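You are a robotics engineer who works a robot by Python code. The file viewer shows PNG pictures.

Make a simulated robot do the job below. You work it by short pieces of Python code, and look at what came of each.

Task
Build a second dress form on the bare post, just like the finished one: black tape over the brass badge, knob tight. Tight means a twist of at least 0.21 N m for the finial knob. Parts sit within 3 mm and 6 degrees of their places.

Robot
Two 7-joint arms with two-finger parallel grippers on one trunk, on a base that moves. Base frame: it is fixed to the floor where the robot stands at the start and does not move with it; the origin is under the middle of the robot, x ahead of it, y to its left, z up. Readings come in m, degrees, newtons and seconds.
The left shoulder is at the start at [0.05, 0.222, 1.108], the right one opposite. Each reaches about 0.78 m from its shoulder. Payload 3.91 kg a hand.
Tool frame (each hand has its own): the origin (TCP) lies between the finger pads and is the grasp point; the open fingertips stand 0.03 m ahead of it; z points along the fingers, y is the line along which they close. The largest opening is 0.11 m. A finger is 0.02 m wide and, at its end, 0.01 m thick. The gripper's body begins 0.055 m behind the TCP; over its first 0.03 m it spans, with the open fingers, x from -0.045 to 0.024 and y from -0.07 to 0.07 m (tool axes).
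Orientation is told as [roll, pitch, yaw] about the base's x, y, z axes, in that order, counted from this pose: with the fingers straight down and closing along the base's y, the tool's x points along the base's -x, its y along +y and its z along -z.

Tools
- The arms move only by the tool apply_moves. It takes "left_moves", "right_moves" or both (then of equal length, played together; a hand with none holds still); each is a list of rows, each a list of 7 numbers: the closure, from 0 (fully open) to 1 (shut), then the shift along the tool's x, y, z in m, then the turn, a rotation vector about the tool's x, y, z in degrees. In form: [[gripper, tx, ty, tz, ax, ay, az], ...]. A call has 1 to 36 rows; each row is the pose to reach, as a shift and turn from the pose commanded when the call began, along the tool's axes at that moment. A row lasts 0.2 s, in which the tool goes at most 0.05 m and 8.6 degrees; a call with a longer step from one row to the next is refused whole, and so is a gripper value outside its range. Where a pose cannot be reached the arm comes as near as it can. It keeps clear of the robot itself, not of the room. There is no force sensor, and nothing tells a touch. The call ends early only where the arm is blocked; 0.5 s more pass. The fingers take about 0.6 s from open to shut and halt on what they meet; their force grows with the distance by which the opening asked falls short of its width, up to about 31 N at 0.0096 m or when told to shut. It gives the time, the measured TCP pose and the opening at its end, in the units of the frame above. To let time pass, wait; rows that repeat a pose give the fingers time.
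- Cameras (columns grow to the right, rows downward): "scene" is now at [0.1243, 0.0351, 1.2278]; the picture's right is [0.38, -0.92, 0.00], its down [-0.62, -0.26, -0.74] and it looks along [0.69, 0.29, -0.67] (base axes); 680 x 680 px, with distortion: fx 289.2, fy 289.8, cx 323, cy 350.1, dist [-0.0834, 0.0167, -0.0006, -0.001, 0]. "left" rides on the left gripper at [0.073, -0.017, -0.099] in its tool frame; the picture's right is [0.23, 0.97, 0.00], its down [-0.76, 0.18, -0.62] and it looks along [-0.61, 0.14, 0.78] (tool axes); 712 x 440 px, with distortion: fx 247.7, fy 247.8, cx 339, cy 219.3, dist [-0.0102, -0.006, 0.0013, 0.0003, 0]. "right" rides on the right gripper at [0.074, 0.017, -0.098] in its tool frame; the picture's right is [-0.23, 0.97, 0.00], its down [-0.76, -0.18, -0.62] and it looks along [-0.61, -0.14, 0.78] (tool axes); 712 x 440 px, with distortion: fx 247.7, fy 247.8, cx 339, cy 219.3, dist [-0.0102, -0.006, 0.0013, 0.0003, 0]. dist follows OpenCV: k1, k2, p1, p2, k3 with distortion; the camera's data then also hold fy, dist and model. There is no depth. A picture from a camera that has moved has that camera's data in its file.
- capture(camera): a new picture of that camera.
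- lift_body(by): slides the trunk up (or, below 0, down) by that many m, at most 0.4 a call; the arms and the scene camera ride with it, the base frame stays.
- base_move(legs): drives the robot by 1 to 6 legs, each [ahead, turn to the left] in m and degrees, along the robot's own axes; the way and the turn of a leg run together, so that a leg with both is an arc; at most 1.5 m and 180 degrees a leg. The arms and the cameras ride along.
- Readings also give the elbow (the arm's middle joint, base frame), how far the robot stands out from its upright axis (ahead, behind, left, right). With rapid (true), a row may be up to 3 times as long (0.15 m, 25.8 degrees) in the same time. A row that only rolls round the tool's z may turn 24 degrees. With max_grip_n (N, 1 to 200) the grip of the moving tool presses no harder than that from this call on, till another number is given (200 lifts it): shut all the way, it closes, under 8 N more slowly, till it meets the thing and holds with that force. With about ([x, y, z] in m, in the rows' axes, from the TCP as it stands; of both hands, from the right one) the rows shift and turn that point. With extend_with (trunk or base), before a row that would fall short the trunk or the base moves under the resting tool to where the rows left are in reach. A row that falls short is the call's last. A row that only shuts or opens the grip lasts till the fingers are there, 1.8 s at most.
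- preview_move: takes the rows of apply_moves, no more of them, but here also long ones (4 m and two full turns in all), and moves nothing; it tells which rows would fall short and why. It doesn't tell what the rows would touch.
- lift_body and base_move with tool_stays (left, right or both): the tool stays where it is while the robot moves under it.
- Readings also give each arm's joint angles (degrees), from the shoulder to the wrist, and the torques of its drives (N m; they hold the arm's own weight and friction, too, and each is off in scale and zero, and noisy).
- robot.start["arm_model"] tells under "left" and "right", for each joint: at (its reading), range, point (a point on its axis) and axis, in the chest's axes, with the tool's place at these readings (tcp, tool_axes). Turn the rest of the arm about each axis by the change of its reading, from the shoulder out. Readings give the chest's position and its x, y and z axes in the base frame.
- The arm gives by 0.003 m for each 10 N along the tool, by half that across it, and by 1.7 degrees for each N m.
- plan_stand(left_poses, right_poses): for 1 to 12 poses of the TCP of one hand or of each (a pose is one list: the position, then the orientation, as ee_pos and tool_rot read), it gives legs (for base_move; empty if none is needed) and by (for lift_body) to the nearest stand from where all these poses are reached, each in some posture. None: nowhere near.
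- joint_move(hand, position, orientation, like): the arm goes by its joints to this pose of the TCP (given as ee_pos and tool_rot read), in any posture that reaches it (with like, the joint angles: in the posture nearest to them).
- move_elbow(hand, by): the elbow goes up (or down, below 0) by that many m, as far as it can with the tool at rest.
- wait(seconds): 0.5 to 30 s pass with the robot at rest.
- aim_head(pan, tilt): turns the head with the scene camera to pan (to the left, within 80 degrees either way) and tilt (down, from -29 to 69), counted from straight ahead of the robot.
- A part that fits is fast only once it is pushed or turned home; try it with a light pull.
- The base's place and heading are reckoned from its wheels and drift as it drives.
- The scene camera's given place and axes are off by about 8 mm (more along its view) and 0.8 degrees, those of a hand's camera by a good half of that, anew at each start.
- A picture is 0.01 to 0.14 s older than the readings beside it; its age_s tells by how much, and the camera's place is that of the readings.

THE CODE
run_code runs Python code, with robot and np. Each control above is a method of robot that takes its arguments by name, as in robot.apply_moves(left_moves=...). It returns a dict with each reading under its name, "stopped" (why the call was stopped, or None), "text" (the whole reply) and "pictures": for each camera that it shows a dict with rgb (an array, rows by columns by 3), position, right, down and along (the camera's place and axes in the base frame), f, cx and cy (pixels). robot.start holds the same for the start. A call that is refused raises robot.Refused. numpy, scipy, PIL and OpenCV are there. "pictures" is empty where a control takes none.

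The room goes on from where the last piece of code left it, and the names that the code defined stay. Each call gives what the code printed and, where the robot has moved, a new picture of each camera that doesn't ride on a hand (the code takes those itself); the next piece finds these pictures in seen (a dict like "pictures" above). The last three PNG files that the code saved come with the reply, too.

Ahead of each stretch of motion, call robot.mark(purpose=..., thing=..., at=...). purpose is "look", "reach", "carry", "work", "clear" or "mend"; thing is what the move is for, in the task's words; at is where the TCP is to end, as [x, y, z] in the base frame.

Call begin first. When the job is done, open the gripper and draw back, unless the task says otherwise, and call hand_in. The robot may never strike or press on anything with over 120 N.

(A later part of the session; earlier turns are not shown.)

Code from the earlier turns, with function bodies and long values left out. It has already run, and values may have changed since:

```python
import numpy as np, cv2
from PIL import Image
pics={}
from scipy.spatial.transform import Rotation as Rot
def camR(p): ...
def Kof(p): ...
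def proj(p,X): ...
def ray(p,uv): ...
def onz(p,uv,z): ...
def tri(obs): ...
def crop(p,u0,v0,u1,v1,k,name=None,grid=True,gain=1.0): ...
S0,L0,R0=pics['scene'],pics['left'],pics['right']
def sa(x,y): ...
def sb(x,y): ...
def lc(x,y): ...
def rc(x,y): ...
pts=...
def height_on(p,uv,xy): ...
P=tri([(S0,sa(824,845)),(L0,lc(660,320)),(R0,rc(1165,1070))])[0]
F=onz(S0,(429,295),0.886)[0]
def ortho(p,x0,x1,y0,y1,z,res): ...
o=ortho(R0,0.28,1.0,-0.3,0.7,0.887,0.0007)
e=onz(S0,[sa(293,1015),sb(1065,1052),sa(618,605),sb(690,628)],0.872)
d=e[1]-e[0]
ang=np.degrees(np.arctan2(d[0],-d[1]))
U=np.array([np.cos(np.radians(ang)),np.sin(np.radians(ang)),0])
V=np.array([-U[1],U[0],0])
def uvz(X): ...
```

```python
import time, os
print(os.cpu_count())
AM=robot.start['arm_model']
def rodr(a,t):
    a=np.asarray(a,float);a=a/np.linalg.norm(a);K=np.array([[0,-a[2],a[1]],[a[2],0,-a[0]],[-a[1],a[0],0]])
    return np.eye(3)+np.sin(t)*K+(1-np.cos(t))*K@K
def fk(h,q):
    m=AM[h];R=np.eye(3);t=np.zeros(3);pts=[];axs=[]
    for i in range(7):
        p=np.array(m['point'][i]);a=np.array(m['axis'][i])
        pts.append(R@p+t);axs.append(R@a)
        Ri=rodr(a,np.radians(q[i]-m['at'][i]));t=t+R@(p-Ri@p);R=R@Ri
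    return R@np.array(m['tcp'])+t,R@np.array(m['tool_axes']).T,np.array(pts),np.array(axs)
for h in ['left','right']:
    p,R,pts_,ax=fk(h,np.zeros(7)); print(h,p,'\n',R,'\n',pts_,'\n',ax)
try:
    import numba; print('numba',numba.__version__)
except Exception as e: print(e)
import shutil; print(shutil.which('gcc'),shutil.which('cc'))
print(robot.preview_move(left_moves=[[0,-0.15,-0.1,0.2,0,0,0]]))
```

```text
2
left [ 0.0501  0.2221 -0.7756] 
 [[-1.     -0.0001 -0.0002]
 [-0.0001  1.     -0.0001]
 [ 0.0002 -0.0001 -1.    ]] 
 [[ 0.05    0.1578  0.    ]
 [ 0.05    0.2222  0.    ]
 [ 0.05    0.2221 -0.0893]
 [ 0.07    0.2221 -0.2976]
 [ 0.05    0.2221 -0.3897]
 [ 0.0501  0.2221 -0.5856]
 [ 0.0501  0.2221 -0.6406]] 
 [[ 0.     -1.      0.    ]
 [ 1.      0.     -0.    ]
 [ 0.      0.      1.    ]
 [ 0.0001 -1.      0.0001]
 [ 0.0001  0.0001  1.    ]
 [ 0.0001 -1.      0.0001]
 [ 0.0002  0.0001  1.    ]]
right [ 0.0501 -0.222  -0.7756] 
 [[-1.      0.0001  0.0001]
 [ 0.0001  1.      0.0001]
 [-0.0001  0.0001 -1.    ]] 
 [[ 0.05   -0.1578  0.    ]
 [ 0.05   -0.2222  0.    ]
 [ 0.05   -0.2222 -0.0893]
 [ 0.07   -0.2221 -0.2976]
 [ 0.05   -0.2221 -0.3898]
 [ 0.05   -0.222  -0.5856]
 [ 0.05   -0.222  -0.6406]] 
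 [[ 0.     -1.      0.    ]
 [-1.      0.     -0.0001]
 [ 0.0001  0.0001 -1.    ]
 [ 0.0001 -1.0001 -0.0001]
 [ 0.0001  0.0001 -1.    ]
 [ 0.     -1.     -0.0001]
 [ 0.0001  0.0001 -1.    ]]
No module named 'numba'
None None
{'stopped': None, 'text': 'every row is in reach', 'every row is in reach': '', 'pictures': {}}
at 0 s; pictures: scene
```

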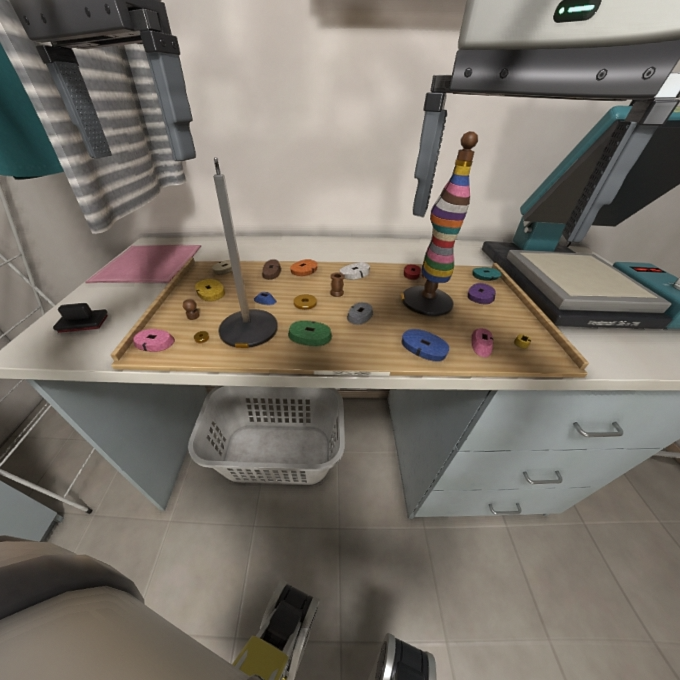

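```python
print('towel',tri([(S0,sa(220,490)),(L0,lc(1040,437))]))
print('towel uv',uvz(tri([(S0,sa(220,490)),(L0,lc(1040,437))])[0]))
print('wall',uvz(onz(S0,[sa(410,500),sb(300,510)],0.862)))
print('press base bottom',uvz(onz(S0,[sb(950,862),sb(652,555)],0.862)))
for z in [0.90,0.92,0.94]: print(z,uvz(onz(S0,[sb(965,798),sb(660,528),sb(985,755),sb(762,563)],z)))
crop(S0,460,60,680,350,5,'a.png',gain=1.3)
crop(S0,0,0,240,420,3,'b.png',gain=1.2)
```

```text
towel (array([0.4299, 0.6012, 1.0592]), [array([ 0.5, -0.1]), array([ 0.6, -0.3])])
towel uv [[0.6167 0.4074 1.0592]]
wall [[ 1.1452  0.6796  0.862 ]
 [ 1.1202 -0.2297  0.862 ]]
press base bottom [[ 0.6318 -0.5182  0.862 ]
 [ 1.0475 -0.5105  0.862 ]]
0.9 [[ 0.6381 -0.5097  0.9   ]
 [ 1.0066 -0.4872  0.9   ]
 [ 0.6836 -0.5502  0.9   ]
 [ 0.9462 -0.5409  0.9   ]]
0.92 [[ 0.607  -0.4794  0.92  ]
 [ 0.953  -0.4582  0.92  ]
 [ 0.6497 -0.5174  0.92  ]
 [ 0.8963 -0.5086  0.92  ]]
0.94 [[ 0.5759 -0.449   0.94  ]
 [ 0.8995 -0.4292  0.94  ]
 [ 0.6159 -0.4845  0.94  ]
 [ 0.8464 -0.4763  0.94  ]]
at 0 s; pictures: a.png, b.png
```

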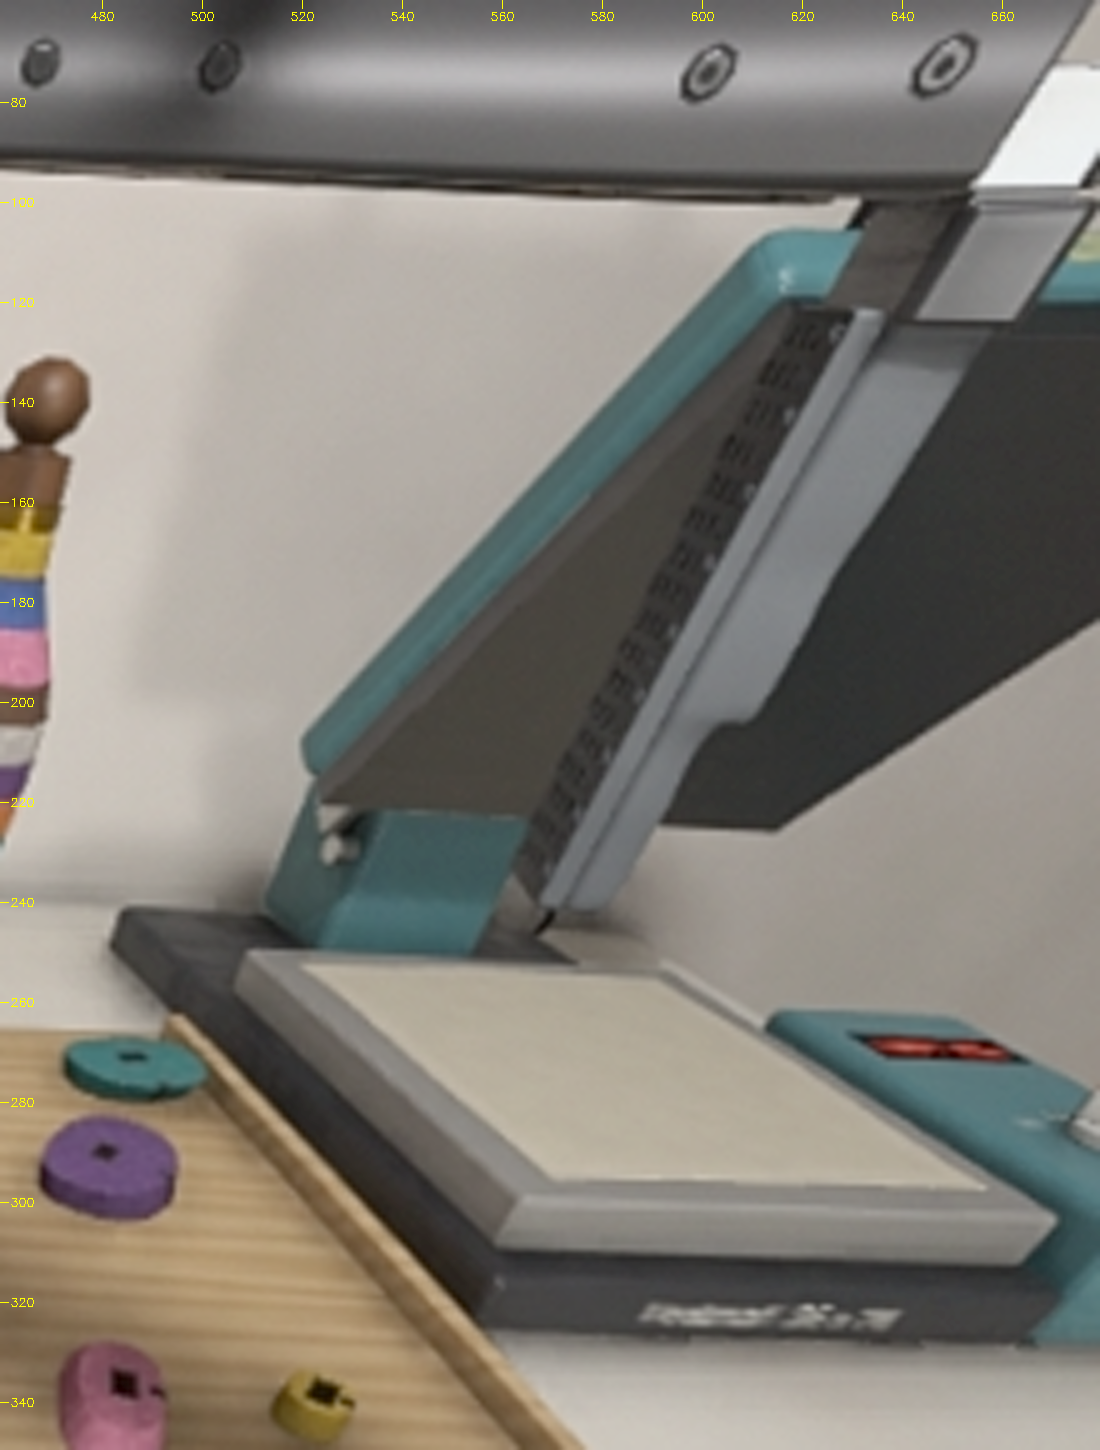

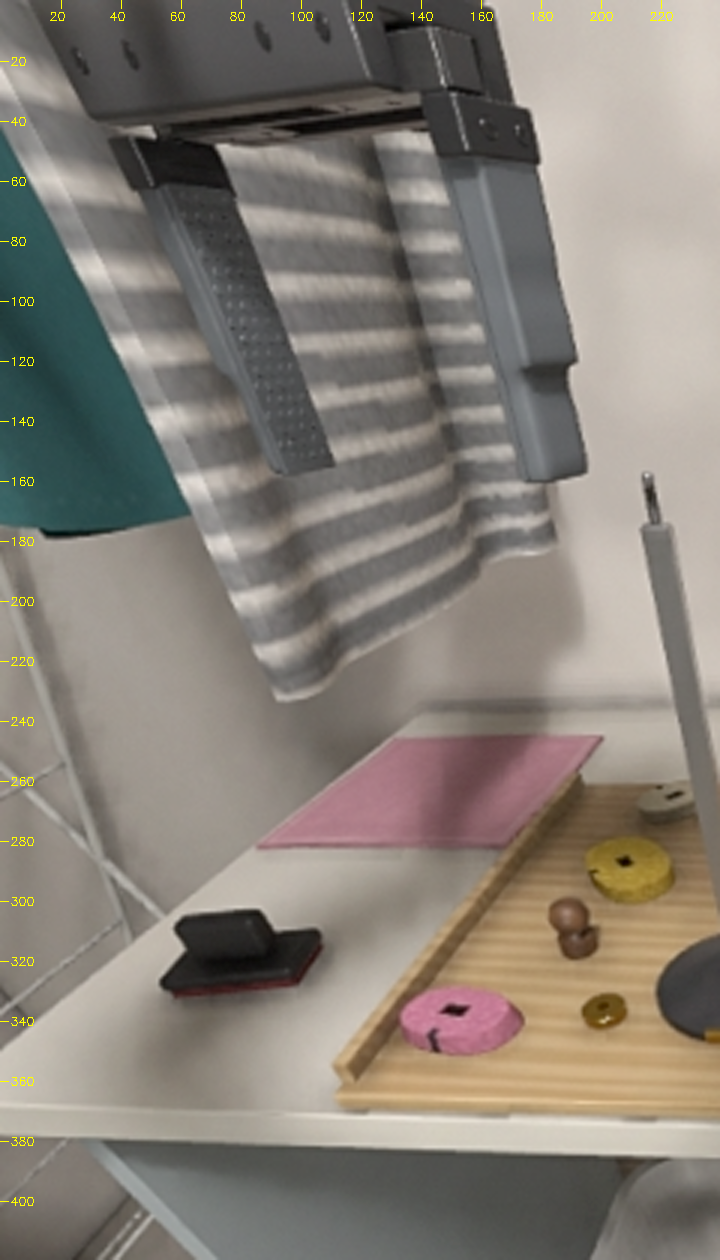

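```python
print('towel far',uvz(onz(S0,[(185,183),(158,188),(95,232)],1.06)))
def on_v(p,uv,v):
    d=ray(p,uv); t=(v-p['position']@V)/(d@V); return uvz(p['position']+d*t[:,None])
print('press lid',on_v(S0,[(520,208),(610,107),(523,220)],-0.53))
src='''
import numpy as np
def Rz(a):
    a=np.radians(a);c,s=np.cos(a),np.sin(a);return np.array([[c,-s,0],[s,c,0],[0,0,1.]])
def Ry(a):
    a=np.radians(a);c,s=np.cos(a),np.sin(a);return np.array([[c,0,s],[0,1,0],[-s,0,c]])
def Rx(a):
    a=np.radians(a);c,s=np.cos(a),np.sin(a);return np.array([[1,0,0],[0,c,-s],[0,s,c]])
RD=np.diag([-1.,1,-1])
LO=np.array([-66,-23,-147,2,-164,-115,-172.]);HI=np.array([170,147,147,144,164,115,172.])
A_=np.array([0.02,0,-0.2976]);B_=np.array([-0.02,0,-0.288])
_q4=np.linspace(8,150,600);_d=np.array([np.linalg.norm(A_+Ry(-q)@B_) for q in _q4])
def wrap(a): return (a+180)%360-180
def ik_all(h,p,R,psis=np.arange(-180,180,5.)):
    """p,R in chest frame. psi=0: elbow straight up, positive: outward. returns q(n,7),E(n,3),W,psi"""
    sg=1 if h=='left' else -1
    S=np.array([0.05,0.2222*sg,0]);W=p-0.19*R[:,2];w=W-S;d=np.linalg.norm(w)
    if d>_d[0] or d<_d[-1]: return np.zeros((0,7)),np.zeros((0,3)),W,np.zeros(0)
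    q4=np.interp(-d,-_d,_q4);R4=Ry(-q4);w0=A_+R4@B_;n0=w0/np.linalg.norm(w0);n=w/d
    e0=np.cross(n0,[0,1.,0]);e0=e0*np.sign(-e0[0]*(-n0[2])-e0[2]*n0[0]+1e-12)
    F0=np.c_[n0,e0,np.cross(n0,e0)]
    up=np.array([0,0,1.])-n*n[2];up/=np.linalg.norm(up);out=np.cross(up,n)*sg
    ps=np.radians(psis);e=np.cos(ps)[:,None]*up+np.sin(ps)[:,None]*out
    F=np.stack([np.broadcast_to(n,e.shape),e,np.cross(n,e)],2);Rs=F@F0.T
    E=S+Rs@A_
    Rw=np.transpose(Rs@R4,(0,2,1))@(R@RD)
    res=[]
    # Rs=Ry(a)Rx(b)Rz(c)
    b=np.degrees(np.arcsin(np.clip(-Rs[:,1,2],-1,1)));a=np.degrees(np.arctan2(Rs[:,0,2],Rs[:,2,2]));c=np.degrees(np.arctan2(Rs[:,1,0],Rs[:,1,1]))
    be=np.degrees(np.arccos(np.clip(Rw[:,2,2],-1,1)));al=np.degrees(np.arctan2(Rw[:,1,2],Rw[:,0,2]));ga=np.degrees(np.arctan2(Rw[:,2,1],-Rw[:,2,0]))
    Q=[]
    for (a_,b_,c_) in [(a,b,c),(a+180,180-b,c+180)]:
        for (x,y,z) in [(al,be,ga),(al+180,-be,ga+180)]:
            Q.append(wrap(np.c_[-a_,sg*b_,sg*c_,np.full(len(a),q4),sg*x,-y,sg*z]))
    Q=np.vstack(Q);E=np.vstack([E]*4);P=np.tile(psis,4)
    ok=np.all((Q>=LO)&(Q<=HI),1)
    return Q[ok],E[ok],W,P[ok]
'''
open('kin.py','w').write(src); exec(src)
for h in ['left','right']:
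    q=np.array(robot.start[h+'_joint angles']);q=np.clip(q,LO+.5,HI-.5);p,R,pp,_=fk(h,q)
    Q,E,W,PS=ik_all(h,p,R,np.arange(-180,180,1.));i=np.argmin(np.abs(Q-q).sum(1));print(q,Q[i],PS[i],E[i],pp[3])
```

```text
towel far [[0.9838 0.3895 1.06  ]
 [0.9346 0.4432 1.06  ]
 [0.6145 0.4057 1.06  ]]
press lid [[ 0.9617 -0.53    1.0151]
 [ 0.8073 -0.53    1.2395]
 [ 0.9273 -0.53    0.9938]]
[  -9.5  134.    32.6   88.6  134.7 -105.1   21.7] [  -9.603   133.8754   32.8186   88.5875  134.585  -105.2138   21.7889] 67.0 [0.1023 0.4292 0.2083] [0.1021 0.4288 0.2088]
[ 115.4    6.6  -72.9   72.7  110.2 -114.5   74.5] [ 115.6085    6.6578  -73.2199   72.6861  110.4516 -114.3039   74.4135] 90.0 [ 0.3161 -0.2377  0.1339] [ 0.3165 -0.2374  0.133 ]
at 0 s; pictures: none, as the robot has not moved
```

```python
DA=21.0
def b2d(x,y): X=Rz(-DA)@np.array([x,y,0]); return X[:2]
# name:(x,y,tape dir in base frame)
P0={'spool':(0.668,0.232,None),'washer':(0.610,0.284,None),'blueB':(0.564,0.018,164),'yelB':(0.570,0.517,147),'green':(0.517,0.229,5),'pinkB':(0.380,0.497,-169),
'gray':(0.620,0.158,84),'red':(0.853,0.085,-95),'beige':(0.682,0.555,68),'teal':(0.927,-0.099,-150),'orange':(0.762,0.360,-106),'purple':(0.814,-0.083,-105),
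'white':(0.797,0.228,-121),'brown':(0.719,0.432,-70),'pinkS':(0.627,-0.088,-92),'blueS':(0.582,0.368,0),'yelS':(0.655,-0.163,-108),'cap':(0.425,0.416,None),'knob':(0.472,0.478,None)}
PD={k:(*b2d(v[0],v[1]),None if v[2] is None else wrap(v[2]-DA)) for k,v in P0.items()}
for k,v in PD.items(): print(k,np.round(v[:2],3),v[2])
POSTD=b2d(0.487,0.349);FORMD=b2d(0.740,0.030);print(POSTD,FORMD)
def handR(az,th,flip=0): return Rz(az)@Ry(-th)@Rz(180*flip)@RD
def hand_spheres(h):
    L=[]
    for y in (-0.05,-0.025,0,0.025,0.05):
        for z in (-0.085,-0.115): L.append([-0.01,y,z,0.036])
    L.append([0.073,-0.017 if h=='left' else 0.017,-0.105,0.027]);L.append([0.045,0,-0.125,0.027])
    L+= [[0,0,-0.15,0.045],[0,0,-0.19,0.047]]
    return np.array(L)
HS={h:hand_spheres(h) for h in ['left','right']}
def cyl_d(X,c,r,z1):
    dr=np.hypot(X[...,0]-c[0],X[...,1]-c[1])-r;dz=X[...,2]-z1
    return np.where((dr>0)&(dz>0),np.hypot(dr,dz),np.maximum(dr,dz))
def box_d(X,lo,hi):
    d=np.maximum(np.array(lo)-X,X-np.array(hi));return np.linalg.norm(np.maximum(d,0),axis=-1)+np.minimum(d.max(-1),0)
def env_d(X,stack=0.9,post=True):
    ds=[cyl_d(X,FORMD,0.045,1.115),cyl_d(X,FORMD,0.016,1.2),box_d(X,[0.6,0.385,1.05],[1.0,0.8,2]),box_d(X,[0.62,-0.9,0.8],[1.06,-0.51,0.93]),box_d(X,[0.72,-0.9,0.98],[1.06,-0.53,1.3]),box_d(X,[0.455,-1,0.8],[1.2,0.7,0.875])]
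    if post: ds+=[cyl_d(X,POSTD,0.008,1.172),cyl_d(X,POSTD,0.043,stack)]
    return np.min(ds,0)
def evalpose(h,p,R,stand,stack=0.9,post=True,psis=np.arange(-30,151,10.)):
    u,v,hd,zc=stand;Rc=Rz(hd);c=np.array([u,v,zc])
    Q,E,W,PS=ik_all(h,Rc.T@(p-c),Rc.T@R,psis)
    if len(Q)==0: return None
    E=E@Rc.T+c;W=Rc@W+c;S=Rc@np.array([0.05,0.2222 if h=='left' else -0.2222,0])+c
    t=np.linspace(0,1,9)[None,:,None]
    d1=(env_d(E[:,None]*(1-t)+W*t,stack)-0.045).min(1);d2=(env_d(E[:,None]*(1-t)+S*t,stack)-0.055).min(1)
    hs=HS[h];dh=(env_d(hs[:,:3]@R.T+p,stack,post)-hs[:,3]).min()
    jm=np.minimum(Q-LO,HI-Q);jm[:,3]=np.minimum(Q[:,3]-18,HI[3]-Q[:,3]);jm=jm.min(1)
    return Q,PS,np.minimum(d1,d2),dh,jm
ORDER=list(P0)
STK={k:(0.89 if i==0 else 0.935 if i==1 else min(0.94+0.014*(i-2),1.12)) for i,k in enumerate(ORDER)}
def tcp_for(pt,R,th):  # pt: part's bottom centre
    t=np.radians(abs(th)); d=R[:,2]; hz=np.array([d[0],d[1],0]);hz=hz/(np.linalg.norm(hz)+1e-9)
    return pt+np.array([0,0,0.002+0.03*np.cos(t)+0.01*np.sin(t)])-hz*max(0,(0.03*np.sin(t)-0.01*np.cos(t)*min(1,abs(th)/40)))
def best(h,p,R,stand,zs,stack,post=True):
    b=(-9,None)
    for zc in zs:
        r=evalpose(h,p,R,(*stand,zc),stack,post)
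        if r is None: continue
        Q,PS,da,dh,jm=r;sc=np.minimum(np.minimum(da,dh+0.015)/0.03,jm/10);i=np.argmax(sc)
        if sc[i]>b[0]: b=(sc[i],(zc,PS[i],np.round(Q[i]),round(da[i],3),round(dh,3)))
    return b
def options(k,stand,zs,ths=(0,15,30),guided=False):
    u,v,td=PD[k];out=[]
    for h in ['left','right']:
      for th in ths:
        for fl in ((1,) if guided else (0,1) if th else (0,)):
          for a in (0,90,180,-90):
            azp=a if td is None else td+180+a
            R=handR(azp,th,fl);s1=best(h,tcp_for(np.array([u,v,0.872]),R,th),R,stand,zs,STK[k])
            if s1[0]<=0: continue
            R2=handR(a,th,fl);s2=best(h,tcp_for(np.array([*POSTD,1.18]),R2,th),R2,stand,zs,STK[k],False)
            s=min(s1[0],s2[0])
            if guided and s>0: s=min(s,best(h,tcp_for(np.array([*POSTD,STK[k]]),R2,th),R2,stand,zs,0.8,False)[0])
            if s>0: out.append((round(s,2),h,th,fl,a,int(wrap(azp))))
    return sorted(out,key=lambda o:(-min(o[0],1),o[2]))
t0=time.time()
for stand in [(0.22,-0.02,0)]:
    print(stand)
    for k in ORDER: print(k,options(k,stand,[1.24])[:5])
    for k in ORDER: print('G',k,options(k,stand,[1.24],(48,),True)[:5])
print(time.time()-t0)
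```

```text
spool [ 0.707 -0.023] None
washer [0.671 0.047] None
blueB [ 0.533 -0.185] 143.0
yelB [0.717 0.278] 126.0
green [0.565 0.029] -16.0
pinkB [0.533 0.328] 170.0
gray [ 0.635 -0.075] 63.0
red [ 0.827 -0.226] -116.0
beige [0.836 0.274] 47.0
teal [ 0.83  -0.425] -171.0
orange [0.84  0.063] -127.0
purple [ 0.73  -0.369] -126.0
white [ 0.826 -0.073] -142.0
brown [0.826 0.146] -91.0
pinkS [ 0.554 -0.307] -113.0
blueS [0.675 0.135] -21.0
yelS [ 0.553 -0.387] -129.0
cap [0.546 0.236] None
knob [0.612 0.277] None
[0.5797 0.1513] [ 0.7016 -0.2372]
(0.22, -0.02, 0)
spool [(np.float64(1.17), 'right', 15, 0, 90, 90), (np.float64(1.17), 'right', 15, 1, 90, 90), (np.float64(0.72), 'left', 30, 0, 0, 0), (np.float64(0.72), 'left', 30, 1, 0, 0), (np.float64(0.68), 'left', 15, 0, 0, 0)]
washer [(np.float64(1.59), 'right', 15, 0, 90, 90), (np.float64(1.59), 'right', 15, 1, 90, 90), (np.float64(2.11), 'right', 30, 0, 90, 90), (np.float64(2.11), 'right', 30, 1, 90, 90), (np.float64(0.71), 'left', 30, 0, 0, 0)]
blueB [(np.float64(1.21), 'left', 15, 0, 0, -37), (np.float64(1.21), 'left', 15, 0, -90, -127), (np.float64(1.21), 'left', 15, 1, 0, -37), (np.float64(1.21), 'left', 15, 1, -90, -127), (np.float64(1.23), 'right', 15, 0, 90, 53)]
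yelB [(np.float64(1.07), 'left', 0, 0, 0, -54), (np.float64(1.07), 'left', 0, 0, 90, 36), (np.float64(1.07), 'left', 0, 0, 180, 126), (np.float64(1.07), 'left', 0, 0, -90, -144), (np.float64(1.39), 'left', 15, 0, 90, 36)]
green [(np.float64(1.23), 'left', 30, 0, -90, 74), (np.float64(1.23), 'left', 30, 1, -90, 74), (np.float64(0.77), 'left', 15, 0, -90, 74), (np.float64(0.77), 'left', 15, 1, -90, 74), (np.float64(0.63), 'left', 30, 1, 180, -16)]
pinkB [(np.float64(1.25), 'left', 0, 0, 0, -10), (np.float64(1.44), 'left', 0, 0, 90, 80), (np.float64(1.44), 'left', 0, 0, 180, 170), (np.float64(1.44), 'left', 0, 0, -90, -100), (np.float64(1.58), 'left', 15, 0, 0, -10)]
gray [(np.float64(1.03), 'left', 0, 0, 0, -117), (np.float64(1.03), 'left', 0, 0, 90, -27), (np.float64(1.03), 'left', 0, 0, 180, 63), (np.float64(1.03), 'left', 0, 0, -90, 153), (np.float64(1.59), 'right', 15, 0, 90, -27)]
red []
beige [(np.float64(1.0), 'left', 15, 0, 90, -43), (np.float64(2.03), 'left', 15, 0, 180, 47), (np.float64(1.0), 'left', 15, 1, 90, -43), (np.float64(2.03), 'left', 15, 1, 180, 47), (np.float64(1.34), 'left', 30, 0, 180, 47)]
teal [(np.float64(0.61), 'right', 15, 0, 0, 9), (np.float64(0.61), 'right', 15, 1, 0, 9), (np.float64(0.59), 'right', 30, 0, 0, 9), (np.float64(0.59), 'right', 30, 1, 0, 9)]
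orange [(np.float64(1.26), 'left', 30, 0, -90, -37), (np.float64(1.26), 'left', 30, 1, -90, -37), (np.float64(0.59), 'right', 30, 0, 0, 53), (np.float64(0.59), 'right', 30, 1, 0, 53), (np.float64(0.29), 'left', 15, 0, -90, -37)]
purple [(np.float64(1.59), 'right', 15, 0, 90, 144), (np.float64(1.28), 'right', 15, 1, 90, 144), (np.float64(0.61), 'right', 15, 0, 0, 54), (np.float64(0.61), 'right', 15, 1, 0, 54), (np.float64(0.59), 'right', 30, 0, 0, 54)]
white [(np.float64(0.16), 'right', 15, 0, 0, 38), (np.float64(0.16), 'right', 15, 1, 0, 38)]
brown [(np.float64(1.09), 'left', 15, 0, 180, -91), (np.float64(1.46), 'left', 15, 0, -90, -1), (np.float64(1.09), 'left', 15, 1, 180, -91), (np.float64(1.46), 'left', 15, 1, -90, -1), (np.float64(0.71), 'left', 30, 0, -90, -1)]
pinkS [(np.float64(1.46), 'right', 15, 0, 90, 157), (np.float64(1.04), 'right', 15, 1, 90, 157), (np.float64(0.75), 'right', 30, 0, 90, 157), (np.float64(0.61), 'right', 15, 0, 0, 67), (np.float64(0.61), 'right', 15, 1, 0, 67)]
blueS [(np.float64(0.89), 'left', 30, 1, 90, -111), (np.float64(0.4), 'left', 30, 0, 90, -111), (np.float64(0.34), 'left', 15, 0, 0, 159), (np.float64(0.27), 'left', 30, 0, 0, 159), (np.float64(0.27), 'left', 30, 1, 0, 159)]
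yelS [(np.float64(1.59), 'right', 15, 0, 90, 141), (np.float64(1.59), 'right', 15, 1, 90, 141), (np.float64(1.04), 'right', 30, 0, 90, 141), (np.float64(2.05), 'right', 30, 1, 90, 141), (np.float64(0.61), 'right', 15, 0, 0, 51)]
cap [(np.float64(1.25), 'left', 15, 0, -90, -90), (np.float64(0.86), 'left', 30, 0, -90, -90), (np.float64(0.86), 'left', 30, 1, -90, -90), (np.float64(0.54), 'left', 30, 0, 0, 0), (np.float64(0.54), 'left', 30, 1, 0, 0)]
knob [(np.float64(1.4), 'left', 0, 0, -90, -90), (np.float64(0.76), 'left', 0, 0, 0, 0), (np.float64(0.57), 'left', 0, 0, 90, 90), (np.float64(0.57), 'left', 15, 0, 180, -180), (np.float64(0.57), 'left', 15, 1, 180, -180)]
G spool [(np.float64(0.96), 'left', 48, 1, -90, -90), (np.float64(0.31), 'right', 48, 1, 0, 0)]
G washer [(np.float64(1.05), 'right', 48, 1, 90, 90), (np.float64(0.33), 'left', 48, 1, 90, 90)]
G blueB [(np.float64(1.15), 'left', 48, 1, -90, -127), (np.float64(1.29), 'right', 48, 1, 90, 53), (np.float64(0.31), 'right', 48, 1, 0, -37)]
G yelB [(np.float64(0.11), 'left', 48, 1, 180, 126)]
G green [(np.float64(0.38), 'left', 48, 1, -90, 74), (np.float64(0.31), 'right', 48, 1, 0, 164), (np.float64(0.29), 'left', 48, 1, 180, -16)]
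G pinkB [(np.float64(0.01), 'left', 48, 1, -90, -100)]
G gray [(np.float64(1.21), 'left', 48, 1, 90, -27), (np.float64(1.83), 'right', 48, 1, 90, -27), (np.float64(0.27), 'right', 48, 1, 0, -117)]
G red []
G beige [(np.float64(0.29), 'left', 48, 1, 180, 47)]
G teal [(np.float64(0.16), 'right', 48, 1, 0, 9)]
G orange [(np.float64(0.68), 'left', 48, 1, -90, -37), (np.float64(0.14), 'right', 48, 1, 0, 53)]
G purple [(np.float64(0.12), 'right', 48, 1, 0, 54)]
G white []
G brown []
G pinkS [(np.float64(0.2), 'right', 48, 1, 90, 157), (np.float64(0.13), 'right', 48, 1, 0, 67)]
G blueS [(np.float64(1.33), 'left', 48, 1, 90, -111)]
G yelS [(np.float64(0.61), 'right', 48, 1, 90, 141), (np.float64(0.15), 'right', 48, 1, 0, 51)]
G cap [(np.float64(0.44), 'left', 48, 1, -90, -90)]
G knob [(np.float64(0.29), 'left', 48, 1, 180, -180)]
2.2845330238342285
at 0 s; pictures: none, as the robot has not moved
```

```python
FZ=np.array([0.87,0.885,0.893,0.935,0.94,0.97,1.01,1.03,1.06,1.09,1.105,1.12,1.135,1.2]);FA=np.array([.057,.057,.016,.016,.043,.043,.029,.031,.039,.043,.04,.025,.014,.014]);FB=np.array([.057,.057,.016,.016,.033,.033,.024,.026,.036,.026,.02,.015,.014,.014])
def form_d(X,c,ang,ztop=1.2):
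    dx=X[...,0]-c[0];dy=X[...,1]-c[1];r=np.hypot(dx,dy);t=np.arctan2(dy,dx)-np.radians(ang);ct=np.cos(t);st=np.sin(t)
    best_=None
    for z in np.r_[np.arange(0.885,ztop,0.025),ztop]:
        a=np.interp(z,FZ,FA);b=np.interp(z,FZ,FB);rr=np.hypot(a*ct,b*st)
        d=np.hypot(np.maximum(r-rr,0),np.maximum(np.abs(X[...,2]-z+0.0125)-0.0125,0));best_=d if best_ is None else np.minimum(best_,d)
    return best_
def env_d(X,stack=0.9,post=True):
    ds=[form_d(X,FORMD,164),box_d(X,[0.6,0.385,1.05],[1.0,0.8,2]),box_d(X,[0.62,-0.9,0.8],[1.06,-0.51,0.93]),box_d(X,[0.72,-0.9,0.98],[1.06,-0.53,1.3]),box_d(X,[0.455,-1,0.8],[1.2,0.7,0.875])]
    if post: ds+=[cyl_d(X,POSTD,0.008,1.172),cyl_d(X,POSTD,0.04,stack)]
    return np.min(ds,0)
from functools import lru_cache
@lru_cache(None)
def place_sc(h,th,fl,a,stand):
    R2=handR(a,th,fl);return best(h,tcp_for(np.array([*POSTD,1.18]),R2,th),R2,stand,[1.24],0.9,False)[0]
def options(k,stand,zs,ths=(0,12,22,32),As=(0,90,180,-90)):
    u,v,td=PD[k];out=[]
    for h in ['left','right']:
      for th in ths:
        for fl in ((0,1) if th else (0,)):
          for a in As:
            s2=place_sc(h,th,fl,a,stand)
            if s2<=0.3: continue
            azp=a if td is None else td+180+a
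            R=handR(azp,th,fl);s1=best(h,tcp_for(np.array([u,v,0.872]),R,th),R,stand,zs,STK[k])[0]
            s=min(s1,s2*2)
            if s>0: out.append((round(float(s),2),h,th,fl,a,int(wrap(azp))))
    return sorted(out,key=lambda o:(-min(o[0],1),o[2]))
t0=time.time()
hard=['red','teal','white','orange','brown','beige','blueS','green']
for stand in [(u,v,hd) for u in (0.22,0.27) for v in (-0.12,-0.06,0.0) for hd in (-12,0,12)]:
    s=[]
    for k in hard:
        o=options(k,stand,[1.17,1.24],As=range(-180,180,30) if k=='red' else (0,90,180,-90));s.append(max([x[0] for x in o]+[0]))
    print(stand,s)
print(time.time()-t0)
```

```text
(0.22, -0.12, -12) [1.46, 0, 1.39, 1.06, 1.42, 2.22, 1.07, 0.89]
(0.22, -0.12, 0) [0.19, 0, 1.55, 0.57, 0.57, 1.89, 1.07, 1.16]
(0.22, -0.12, 12) [1.17, 0.6, 0.75, 0.89, 0, 0.75, 1.05, 1.58]
(0.22, -0.06, -12) [0.95, 0, 0.88, 1.52, 1.9, 2.09, 1.07, 0.92]
(0.22, -0.06, 0) [1.15, 0, 0.74, 1.17, 1.28, 2.25, 1.07, 1.31]
(0.22, -0.06, 12) [1.17, 2.01, 0.47, 1.65, 0.33, 1.56, 1.16, 1.81]
(0.22, 0.0, -12) [0.19, 0, 0.72, 1.78, 1.75, 1.73, 1.1, 1.23]
(0.22, 0.0, 0) [0.22, 1.08, 0.68, 1.83, 1.75, 2.04, 1.07, 1.76]
(0.22, 0.0, 12) [1.17, 2.71, 1.42, 2.18, 1.44, 2.04, 2.19, 2.51]
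(0.27, -0.12, -12) [1.89, 0, 1.43, 1.6, 1.67, 2.08, 1.07, 0.98]
(0.27, -0.12, 0) [1.44, 0, 1.25, 1.33, 1.76, 2.16, 1.07, 1.09]
(0.27, -0.12, 12) [2.36, 0.6, 0.71, 0.63, 0.69, 2.04, 1.07, 1.42]
(0.27, -0.06, -12) [1.15, 0, 1.08, 1.62, 1.41, 1.7, 1.07, 1.05]
(0.27, -0.06, 0) [1.17, 0.6, 0.77, 1.72, 1.85, 1.94, 1.07, 1.39]
(0.27, -0.06, 12) [2.01, 1.78, 0.53, 1.22, 1.49, 2.25, 1.43, 1.66]
(0.27, 0.0, -12) [0.55, 0, 1.27, 1.64, 1.58, 1.43, 1.07, 1.34]
(0.27, 0.0, 0) [1.17, 2.01, 1.18, 1.87, 1.73, 1.7, 1.19, 1.81]
(0.27, 0.0, 12) [1.34, 2.88, 0.86, 1.97, 2.06, 1.92, 1.93, 1.94]
32.66468620300293
at 0 s; pictures: none, as the robot has not moved
```

```python
t0=time.time()
for stand in [(u,v,hd) for u in (0.22,0.25) for v in (-0.02,0.01,0.04) for hd in (8,13,18)]:
    s=[]
    for k in ORDER:
        o=options(k,stand,[1.24],As=range(-180,180,30) if k in('red','spool','washer','cap','knob') else (0,90,180,-90));s.append(max([x[0] for x in o]+[0]))
    print(stand,min(s),ORDER[int(np.argmin(s))],np.round(s,1).tolist())
print(time.time()-t0)
```

```text
(0.22, -0.02, 8) 0.78 brown [2.5, 2.4, 1.7, 2.0, 1.8, 2.2, 1.9, 1.1, 2.0, 1.1, 1.8, 2.6, 1.0, 0.8, 2.3, 1.1, 3.0, 2.3, 1.5]
(0.22, -0.02, 13) 0.43 brown [2.3, 2.3, 1.6, 2.0, 2.2, 2.2, 1.8, 1.2, 1.3, 2.2, 1.9, 2.6, 1.0, 0.4, 2.2, 1.8, 3.0, 2.3, 1.5]
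(0.22, -0.02, 18) 0 beige [2.1, 2.2, 1.4, 2.1, 2.0, 2.5, 1.8, 1.2, 0.0, 2.9, 1.9, 2.6, 1.3, 1.4, 2.0, 2.1, 3.0, 2.3, 1.5]
(0.22, 0.01, 8) 0.77 red [2.5, 2.5, 1.8, 1.9, 2.3, 2.2, 2.1, 0.8, 2.0, 1.5, 2.2, 2.6, 1.5, 0.9, 2.5, 1.6, 3.0, 2.2, 1.5]
(0.22, 0.01, 13) 1.11 red [2.4, 2.4, 1.6, 2.0, 2.5, 2.2, 1.9, 1.1, 1.6, 2.6, 2.2, 2.6, 1.6, 1.5, 2.5, 2.1, 3.0, 2.3, 1.5]
(0.22, 0.01, 18) 0 beige [2.3, 2.3, 1.7, 2.0, 2.1, 2.2, 1.8, 1.2, 0.0, 2.7, 2.7, 2.6, 1.2, 2.2, 2.5, 2.3, 3.0, 2.3, 1.5]
(0.22, 0.04, 8) 0.28 red [2.5, 2.5, 1.8, 1.9, 2.5, 2.2, 2.3, 0.3, 1.9, 1.2, 2.6, 2.6, 1.8, 1.3, 2.7, 2.1, 3.1, 2.1, 1.5]
(0.22, 0.04, 13) 0.75 red [2.5, 2.5, 1.9, 1.8, 2.2, 2.2, 2.1, 0.8, 1.4, 1.8, 2.7, 2.6, 1.6, 2.0, 2.6, 2.3, 3.0, 2.3, 1.5]
(0.22, 0.04, 18) 0.98 red [2.5, 2.5, 1.6, 1.9, 1.8, 2.2, 2.0, 1.0, 1.1, 2.3, 2.7, 2.6, 1.4, 2.5, 2.5, 2.3, 3.0, 2.3, 1.5]
(0.25, -0.02, 8) 0.75 white [2.2, 2.3, 1.3, 1.9, 1.5, 1.9, 1.7, 1.2, 2.1, 2.0, 1.7, 2.6, 0.8, 1.5, 2.0, 1.5, 2.9, 2.0, 1.5]
(0.25, -0.02, 13) 0.52 white [2.1, 2.2, 1.0, 1.8, 2.0, 2.2, 1.7, 1.2, 2.1, 2.3, 1.5, 2.6, 0.5, 1.8, 1.8, 2.1, 2.6, 2.3, 1.5]
(0.25, -0.02, 18) 0.85 white [2.0, 2.1, 1.3, 2.2, 2.0, 2.2, 1.6, 1.3, 1.7, 2.8, 2.0, 2.6, 0.8, 2.0, 1.7, 2.0, 2.5, 2.3, 1.5]
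(0.25, 0.01, 8) 1.17 red [2.2, 2.3, 1.3, 1.7, 2.3, 1.8, 1.8, 1.2, 2.0, 2.4, 1.9, 2.6, 1.2, 1.6, 2.3, 2.1, 3.0, 1.7, 1.5]
(0.25, 0.01, 13) 1.07 white [2.1, 2.2, 1.5, 2.0, 2.0, 2.2, 1.8, 1.2, 2.1, 2.9, 2.3, 2.6, 1.1, 2.0, 2.2, 2.2, 3.0, 2.0, 1.5]
(0.25, 0.01, 18) 0.82 white [2.1, 2.2, 1.2, 2.0, 1.6, 2.2, 1.6, 1.2, 1.9, 2.9, 2.2, 2.6, 0.8, 2.6, 2.2, 1.9, 2.9, 2.3, 1.5]
(0.25, 0.04, 8) 1.08 red [2.4, 2.4, 1.8, 1.6, 2.0, 1.7, 1.9, 1.1, 1.8, 2.5, 2.4, 2.6, 1.4, 2.2, 2.5, 2.3, 3.0, 1.5, 1.5]
(0.25, 0.04, 13) 1.12 white [2.4, 2.3, 1.4, 1.8, 1.6, 2.1, 1.9, 1.2, 2.0, 2.6, 2.4, 2.6, 1.1, 2.4, 2.5, 2.2, 3.0, 1.9, 1.5]
(0.25, 0.04, 18) 0.95 white [2.2, 2.3, 1.2, 1.9, 1.3, 2.2, 1.6, 1.2, 2.3, 2.7, 2.2, 2.6, 1.0, 3.0, 2.5, 2.0, 3.0, 2.2, 1.5]
99.4005331993103
at 0 s; pictures: none, as the robot has not moved
```

```python
robot.mark(purpose="look",thing="the towel rack beside the tray",at=[0.362,0.341,1.216])
r=robot.aim_head(pan=50,tilt=5)
S1=robot.capture(camera='scene')['pictures']['scene']
print(r['text'])
```

```text
t: 1.4
left_ee_pos: [0.3623, 0.3412, 1.2158]
left_tool_rot: [0.0, 0.0, 0.0]
left_gripper_width: 0.1102
left_joint angles: [-9.5, 134.0, 32.6, 88.6, 134.7, -105.1, 21.7]
left_joint torques: [6.0, 6.26, 4.59, -2.83, 0.09, 0.11, 0.02]
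left_elbow: [0.1028, 0.4304, 1.316]
right_ee_pos: [0.4039, 0.0051, 1.1798]
right_tool_rot: [0.0, -0.1, 0.0]
right_gripper_width: 0.11
right_joint angles: [115.4, 6.6, -72.9, 72.7, 110.2, -115.2, 74.5]
right_joint torques: [12.2, 2.43, 4.67, -1.96, -0.01, -0.01, -0.19]
right_elbow: [0.3156, -0.2358, 1.2415]
trunk travel left (down, up): [-0.35, 0.132]
robot x, y, heading: [0.0014, 0.0022, -0.0]
stands out: [0.448, 0.293, 0.501, 0.306]
chest position: [0.0001, 0.0001, 1.1087]
chest axes: [[1.0, 0.0, 0.0], [0.0, 1.0, 0.0], [0.0, 0.0, 1.0]]
head pan, tilt: [49.9, 5.0]
at 1 s; pictures: scene
```

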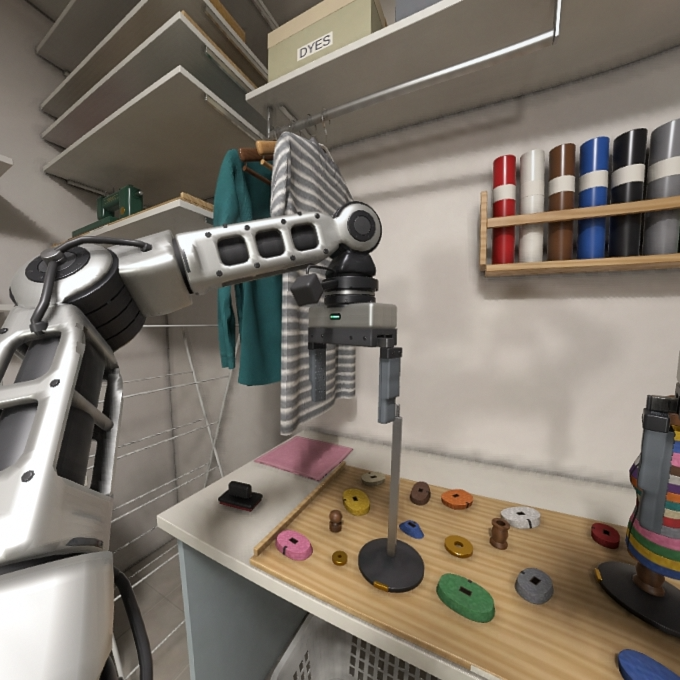

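```python
print('shirt edge',on_v(S1,[(281,434),(275,200),(280,140),(290,120),(246,95)],0.41))
def on_u(p,uv,u):
    d=ray(p,uv); t=(u-p['position']@U)/(d@U); return uvz(p['position']+d*t[:,None])
print('teal',on_u(S1,[(222,365),(215,200),(240,384)],0.6))
print('rack',on_u(S1,[(485,275),(670,268)],1.05))
STAND=(0.235,0.015,11)
for k in ORDER:
    o=options(k,STAND,[1.235],ths=(0,10,20,30),As=range(-180,180,30) if k in('red','spool','washer','cap','knob') else (0,90,180,-90))
    print(k,[x for x in o if x[3]==0][:9])
crop(S1,270,180,420,440,5,'a.png',gain=1.3)
```

```text
shirt edge [[0.6156 0.41   1.055 ]
 [0.6041 0.41   1.5457]
 [0.6209 0.41   1.6775]
 [0.6568 0.41   1.7416]
 [0.5202 0.41   1.7057]]
teal [[0.6    0.5696 1.1981]
 [0.6    0.5829 1.5823]
 [0.6    0.5125 1.1584]]
rack [[ 1.05    0.0241  1.4334]
 [ 1.05   -0.3685  1.4272]]
spool [(1.06, 'right', 0, 0, -180, -180), (1.06, 'right', 0, 0, -150, -150), (1.06, 'right', 0, 0, -120, -120), (1.06, 'right', 0, 0, -90, -90), (1.06, 'right', 0, 0, -60, -60), (1.06, 'right', 0, 0, -30, -30), (1.06, 'right', 0, 0, 0, 0), (1.06, 'right', 0, 0, 30, 30), (1.06, 'right', 0, 0, 60, 60)]
washer [(1.3, 'right', 0, 0, -180, -180), (1.3, 'right', 0, 0, -150, -150), (1.3, 'right', 0, 0, -120, -120), (1.3, 'right', 0, 0, -90, -90), (1.3, 'right', 0, 0, -60, -60), (1.3, 'right', 0, 0, -30, -30), (1.3, 'right', 0, 0, 0, 0), (1.3, 'right', 0, 0, 30, 30), (1.3, 'right', 0, 0, 60, 60)]
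blueB [(1.21, 'right', 10, 0, 180, 143), (1.12, 'right', 10, 0, -90, -127), (1.72, 'right', 20, 0, -90, -127), (0.86, 'right', 20, 0, 180, 143), (0.66, 'right', 0, 0, 0, -37), (0.66, 'right', 0, 0, 90, 53), (0.66, 'right', 0, 0, 180, 143), (0.66, 'right', 0, 0, -90, -127), (0.38, 'left', 30, 0, 0, -37)]
yelB [(1.38, 'left', 10, 0, 90, 36), (1.05, 'left', 10, 0, 180, 126), (1.07, 'left', 20, 0, 90, 36), (1.36, 'left', 20, 0, 180, 126), (1.99, 'left', 30, 0, 180, 126), (0.95, 'left', 0, 0, 0, -54), (0.95, 'left', 0, 0, 90, 36), (0.95, 'left', 0, 0, 180, 126), (0.95, 'left', 0, 0, -90, -144)]
green [(1.14, 'right', 0, 0, 90, -106), (1.57, 'right', 0, 0, -90, 74), (2.38, 'right', 10, 0, -90, 74), (1.91, 'right', 20, 0, -90, 74), (1.21, 'right', 30, 0, 0, 164), (0.95, 'right', 20, 0, 0, 164), (0.75, 'right', 0, 0, 180, -16), (0.75, 'right', 10, 0, 0, 164), (0.64, 'left', 10, 0, 180, -16)]
pinkB [(1.25, 'left', 0, 0, 0, -10), (1.44, 'left', 0, 0, 90, 80), (1.44, 'left', 0, 0, 180, 170), (1.44, 'left', 0, 0, -90, -100), (1.88, 'left', 10, 0, 0, -10), (1.47, 'left', 10, 0, 90, 80), (1.43, 'left', 20, 0, 0, -10), (1.13, 'left', 30, 0, 0, -10), (0.99, 'left', 20, 0, 90, 80)]
gray [(1.38, 'right', 0, 0, 0, -117), (1.38, 'right', 0, 0, 90, -27), (1.38, 'right', 0, 0, 180, 63), (1.38, 'right', 0, 0, -90, 153), (1.61, 'right', 10, 0, 90, -27), (1.76, 'right', 10, 0, 180, 63), (1.06, 'left', 20, 0, 90, -27), (1.66, 'right', 20, 0, 90, -27), (1.85, 'right', 20, 0, 180, 63)]
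red [(0.9, 'right', 30, 0, 30, 94), (0.66, 'right', 20, 0, 30, 94), (0.32, 'right', 20, 0, 0, 64), (0.11, 'right', 10, 0, 30, 94), (0.11, 'right', 30, 0, 0, 64), (0.04, 'right', 20, 0, 60, 124)]
beige [(2.01, 'left', 20, 0, 180, 47), (1.93, 'left', 30, 0, 180, 47), (0.61, 'left', 20, 0, 90, -43)]
teal [(1.22, 'right', 0, 0, 0, 9), (1.11, 'right', 0, 0, 180, -171), (1.61, 'right', 0, 0, -90, -81), (1.1, 'right', 10, 0, 0, 9), (2.79, 'right', 10, 0, -90, -81), (1.91, 'right', 20, 0, -90, -81), (0.98, 'right', 20, 0, 0, 9), (0.87, 'right', 30, 0, 0, 9), (0.62, 'right', 0, 0, 90, 99)]
orange [(2.15, 'right', 10, 0, 0, 53), (1.07, 'right', 10, 0, -90, -37), (2.03, 'right', 20, 0, 0, 53), (1.91, 'right', 20, 0, -90, -37), (1.67, 'right', 30, 0, 0, 53), (0.77, 'left', 30, 0, -90, -37)]
purple [(1.32, 'right', 0, 0, 0, 54), (1.42, 'right', 0, 0, 90, 144), (1.89, 'right', 0, 0, 180, -126), (1.25, 'right', 0, 0, -90, -36), (1.97, 'right', 10, 0, 0, 54), (2.0, 'right', 10, 0, 90, 144), (1.16, 'right', 10, 0, 180, -126), (1.09, 'right', 10, 0, -90, -36), (2.11, 'right', 20, 0, 0, 54)]
white [(1.07, 'right', 10, 0, 180, -142), (1.0, 'right', 10, 0, -90, -52), (1.34, 'right', 20, 0, -90, -52), (0.42, 'right', 0, 0, 0, 38), (0.42, 'right', 0, 0, 90, 128), (0.42, 'right', 0, 0, 180, -142), (0.42, 'right', 0, 0, -90, -52), (0.03, 'right', 10, 0, 0, 38), (0.01, 'right', 10, 0, 90, 128)]
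brown [(1.05, 'left', 20, 0, -90, -1), (1.48, 'right', 20, 0, -90, -1), (1.29, 'right', 30, 0, 0, 89), (0.68, 'left', 10, 0, -90, -1), (0.55, 'left', 30, 0, -90, -1)]
pinkS [(1.55, 'right', 0, 0, 0, 67), (1.55, 'right', 0, 0, 90, 157), (1.55, 'right', 0, 0, 180, -113), (1.55, 'right', 0, 0, -90, -23), (1.66, 'right', 10, 0, 0, 67), (2.06, 'right', 10, 0, 90, 157), (1.57, 'right', 10, 0, 180, -113), (1.93, 'right', 20, 0, 0, 67), (1.54, 'right', 20, 0, 90, 157)]
blueS [(1.39, 'right', 10, 0, 0, 159), (1.98, 'right', 20, 0, 0, 159), (2.35, 'right', 30, 0, 0, 159), (0.5, 'left', 30, 0, 90, -111), (0.4, 'right', 0, 0, 0, 159), (0.15, 'left', 10, 0, 0, 159), (0.08, 'left', 20, 0, 0, 159), (0.07, 'left', 20, 0, 90, -111), (0.04, 'right', 20, 0, 90, -111)]
yelS [(2.45, 'right', 0, 0, 0, 51), (2.45, 'right', 0, 0, 90, 141), (2.45, 'right', 0, 0, 180, -129), (2.45, 'right', 0, 0, -90, -39), (2.53, 'right', 10, 0, 0, 51), (2.4, 'right', 10, 0, 90, 141), (2.48, 'right', 10, 0, 180, -129), (1.73, 'right', 10, 0, -90, -39), (2.73, 'right', 20, 0, 0, 51)]
cap [(1.06, 'left', 10, 0, -90, -90), (1.26, 'left', 10, 0, -60, -60), (1.65, 'left', 20, 0, -90, -90), (1.84, 'left', 20, 0, -60, -60), (1.21, 'left', 20, 0, -30, -30), (2.06, 'left', 30, 0, -60, -60), (1.2, 'left', 30, 0, -30, -30), (0.86, 'left', 30, 0, -90, -90), (0.78, 'left', 20, 0, -120, -120)]
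knob [(1.02, 'left', 0, 0, -150, -150), (1.2, 'left', 0, 0, -120, -120), (1.2, 'left', 0, 0, -90, -90), (1.04, 'left', 0, 0, -60, -60), (1.2, 'left', 0, 0, 120, 120), (1.01, 'left', 10, 0, -60, -60), (1.17, 'left', 20, 0, -30, -30), (1.15, 'left', 30, 0, -30, -30), (0.88, 'left', 0, 0, 150, 150)]
at 1 s; pictures: a.png
```

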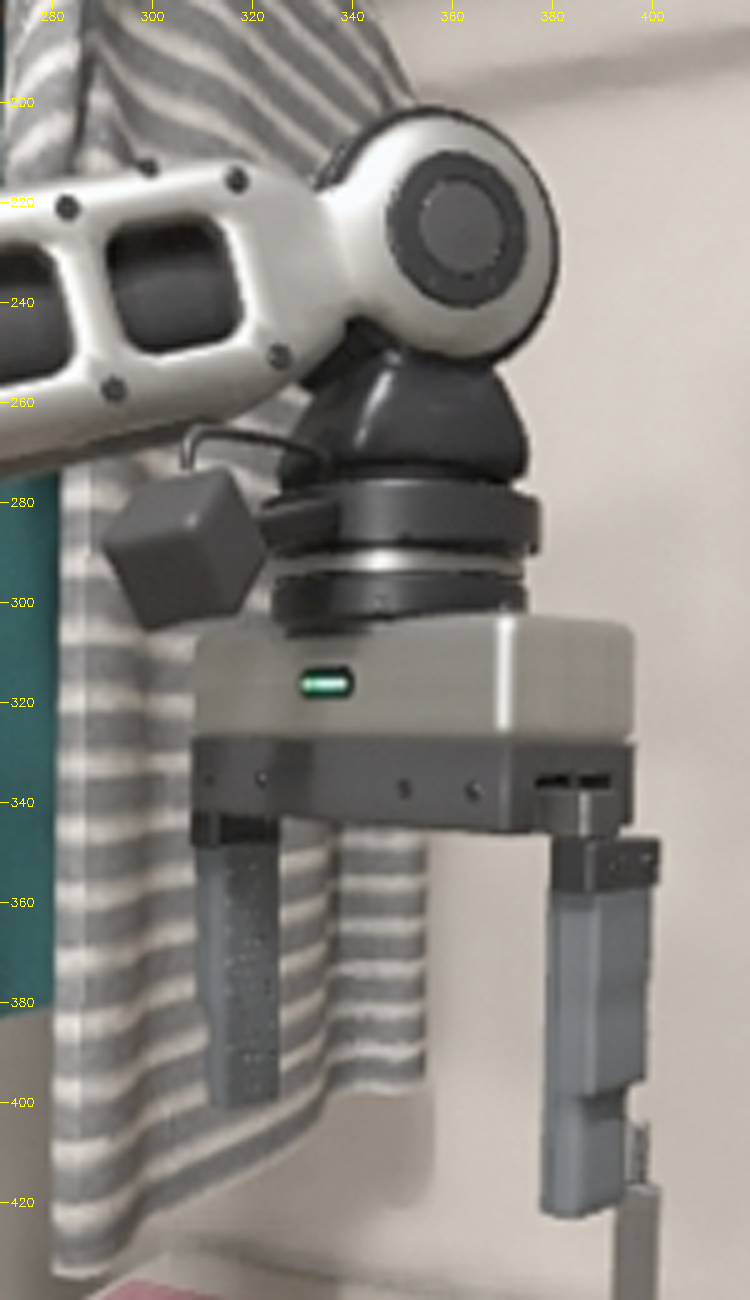

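```python
from scipy.spatial.transform import Slerp
def rpy2R(e): return Rz(e[2])@Ry(e[1])@Rx(e[0])@RD
def R2rpy(R): return Rot.from_matrix(R@RD).as_euler('xyz',degrees=True)
ST={}; CMD={}; LOG=[]
def upd(r):
    for k,v in r.items():
        if k not in('pictures',): ST[k]=v
    return r
def meas(h): return np.array(ST[h+'_ee_pos']),rpy2R(ST[h+'_tool_rot'])
def sync(h=None):
    for x in ([h] if h else ['left','right']): CMD[x]=meas(x)
def show(h):
    p,R=meas(h); c=CMD[h]
    print(h,'t',ST['t'],'p',p,'rpy',ST[h+'_tool_rot'],'w',ST[h+'_gripper_width'],'err mm',np.round((p-c[0])*1000,1),'deg',np.round(Rot.from_matrix(R@c[1].T).as_rotvec(degrees=True),2),'\n   q',ST[h+'_joint angles'],'tq',ST[h+'_joint torques'],'elb',ST[h+'_elbow'],'chest',ST['chest position'],'stop',ST['stopped'])
upd(r); sync()
GR={'left':0.0,'right':0.0}
def cw(w): return float(np.clip(1-w/0.11,0,1))
def path(p0,R0,wps,vmax=0.042,wmax=8.0,blend=0.03,g0=0,ease=True,nrows=None):
    """wps: list of (p,R,g); R or g None = interpolate/keep. returns list of (p,R,g) rows, corners rounded"""
    Ps=[np.array(p0)]+[np.array(w[0],float) for w in wps]
    Rs=[R0];Gs=[g0]
    for w in wps: Rs.append(Rs[-1] if w[1] is None else w[1]);Gs.append(Gs[-1] if len(w)<3 or w[2] is None else w[2])
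    dp=[];dr=[];dg=[];cum=[0]
    rv=[Rot.from_matrix(Rs[i+1]@Rs[i].T).as_rotvec() for i in range(len(wps))]
    L=[max(np.linalg.norm(Ps[i+1]-Ps[i])/vmax,np.degrees(np.linalg.norm(rv[i]))/wmax,1e-3) for i in range(len(wps))]
    cum=np.r_[0,np.cumsum(L)];T=cum[-1]
    def at(s):
        s=np.clip(s,0,T);i=min(np.searchsorted(cum,s,side='right')-1,len(L)-1);f=(s-cum[i])/L[i]
        return Ps[i]+f*(Ps[i+1]-Ps[i]),Rot.from_rotvec(rv[i]*f).as_matrix()@Rs[i],Gs[i]+f*(Gs[i+1]-Gs[i])
    ta=min(1.5,T) if ease else 0
    n=max(1,int(np.ceil(T+ta))) if nrows is None else nrows
    tt=np.linspace(0,1,2001);fr=min(0.5,ta/(T+ta)) if ease else 0
    vel=np.minimum(1,np.minimum(tt,1-tt)/fr) if fr>0 else np.ones_like(tt);ss=np.cumsum(vel);ss=(ss-ss[0])/(ss[-1]-ss[0])*T
    out=[];hw=blend/vmax
    for k in range(1,n+1):
        s=np.interp(k/n,tt,ss);p,R,g=at(s);w=min(hw,s,T-s)
        if w>1e-6: p=np.mean([at(s+x)[0] for x in np.linspace(-w,w,9)],0)
        out.append((p,R,g))
    return out
def torows(h,pl):
    p0,R0=CMD[h];rows=[]
    for p,R,g in pl:
        rows.append([float(np.clip(g,0,1))]+(R0.T@(p-p0)).tolist()+Rot.from_matrix(R0.T@R).as_rotvec(degrees=True).tolist())
    return rows
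def play(pls,**kw):
    n=max(len(v) for v in pls.values())
    for h in pls: pls[h]=pls[h]+[pls[h][-1]]*(n-len(pls[h]))
    nc=int(np.ceil(n/36));sz=int(np.ceil(n/nc))
    for a in range(0,n,sz):
        r=upd(robot.apply_moves(**{h+'_moves':torows(h,pl[a:a+sz]) for h,pl in pls.items()},**kw))
        for h,pl in pls.items():
            e=pl[a:a+sz][-1];CMD[h]=(e[0],e[1]);GR[h]=e[2];LOG.append((h,ST['t'],e[0],e[1],ST[h+'_ee_pos'],ST[h+'_tool_rot'],ST[h+'_joint angles'],ST['chest position']))
        if r['stopped']: print('STOPPED',r['text']);break
    for h in pls: show(h)
    return r
def mk(h,wps,**kw): return path(*CMD[h],wps,g0=GR[h],**kw)
PIC=[]
def snap(c,tag=''):
    p=robot.capture(camera=c)['pictures'][c];p['cam']=c;p['tag']=tag;p['st']=dict(ST);PIC.append(p);return p
for p_,c in [(S0,'scene'),(L0,'left'),(R0,'right'),(S1,'scene')]: p_['cam']=c
robot.mark(purpose="reach",thing="the stand at the tray, hands above the post",at=[0.404,0.005,1.305])
r=upd(robot.lift_body(by=0.125,tool_stays='left')); print(r['text']); sync()
R1=snap('right','lifted');S2=snap('scene','lifted')
robot.mark(purpose="reach",thing="the stand at the tray, left hand clear of the shirt",at=[0.33,0.26,1.24])
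play({'left':mk('left',[([0.33,0.26,1.24],RD,0)])})
L1=snap('left','in')
Image.fromarray(np.vstack([L1['rgb'],R1['rgb']])).save('a.png')
```

```text
t: 3.9
left_ee_pos: [0.3612, 0.3404, 1.2145]
left_tool_rot: [0.0, 0.0, 0.0]
left_gripper_width: 0.1102
left_joint angles: [-11.7, 123.4, 25.2, 108.4, 124.3, -89.2, 29.1]
left_joint torques: [6.0, 7.07, 5.35, -2.47, 0.16, 0.0, -0.02]
left_elbow: [0.1031, 0.4679, 1.4]
right_ee_pos: [0.4029, 0.006, 1.3046]
right_tool_rot: [0.0, -0.1, 0.0]
right_gripper_width: 0.11
right_joint angles: [115.3, 6.7, -72.9, 72.9, 110.2, -115.1, 74.6]
right_joint torques: [12.18, 2.81, 4.67, -2.13, -0.01, -0.05, -0.2]
right_elbow: [0.3131, -0.2356, 1.3637]
trunk travel left (down, up): [-0.475, 0.007]
robot x, y, heading: [0.0014, 0.0022, -0.0]
stands out: [0.448, 0.293, 0.54, 0.306]
chest position: [0.0003, -0.0003, 1.2332]
chest axes: [[1.0, 0.0, 0.0001], [0.0, 1.0, 0.0], [-0.0001, 0.0, 1.0]]
head pan, tilt: [49.9, 5.0]
left t 5.1 p [0.3316 0.2602 1.2421] rpy [0.1, 0.0, 0.0] w 0.1102 err mm [1.6 0.2 2.1] deg [0.1 0.  0. ] 
   q [-10.0, 132.1, 32.9, 115.6, 134.8, -86.7, 40.6] tq [5.11, 4.87, 4.39, -3.42, 0.12, 0.08, -0.05] elb [0.1007, 0.4355, 1.4344] chest [0.0004, -0.0003, 1.2332] stop None
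at 5 s; pictures: scene, a.png
```

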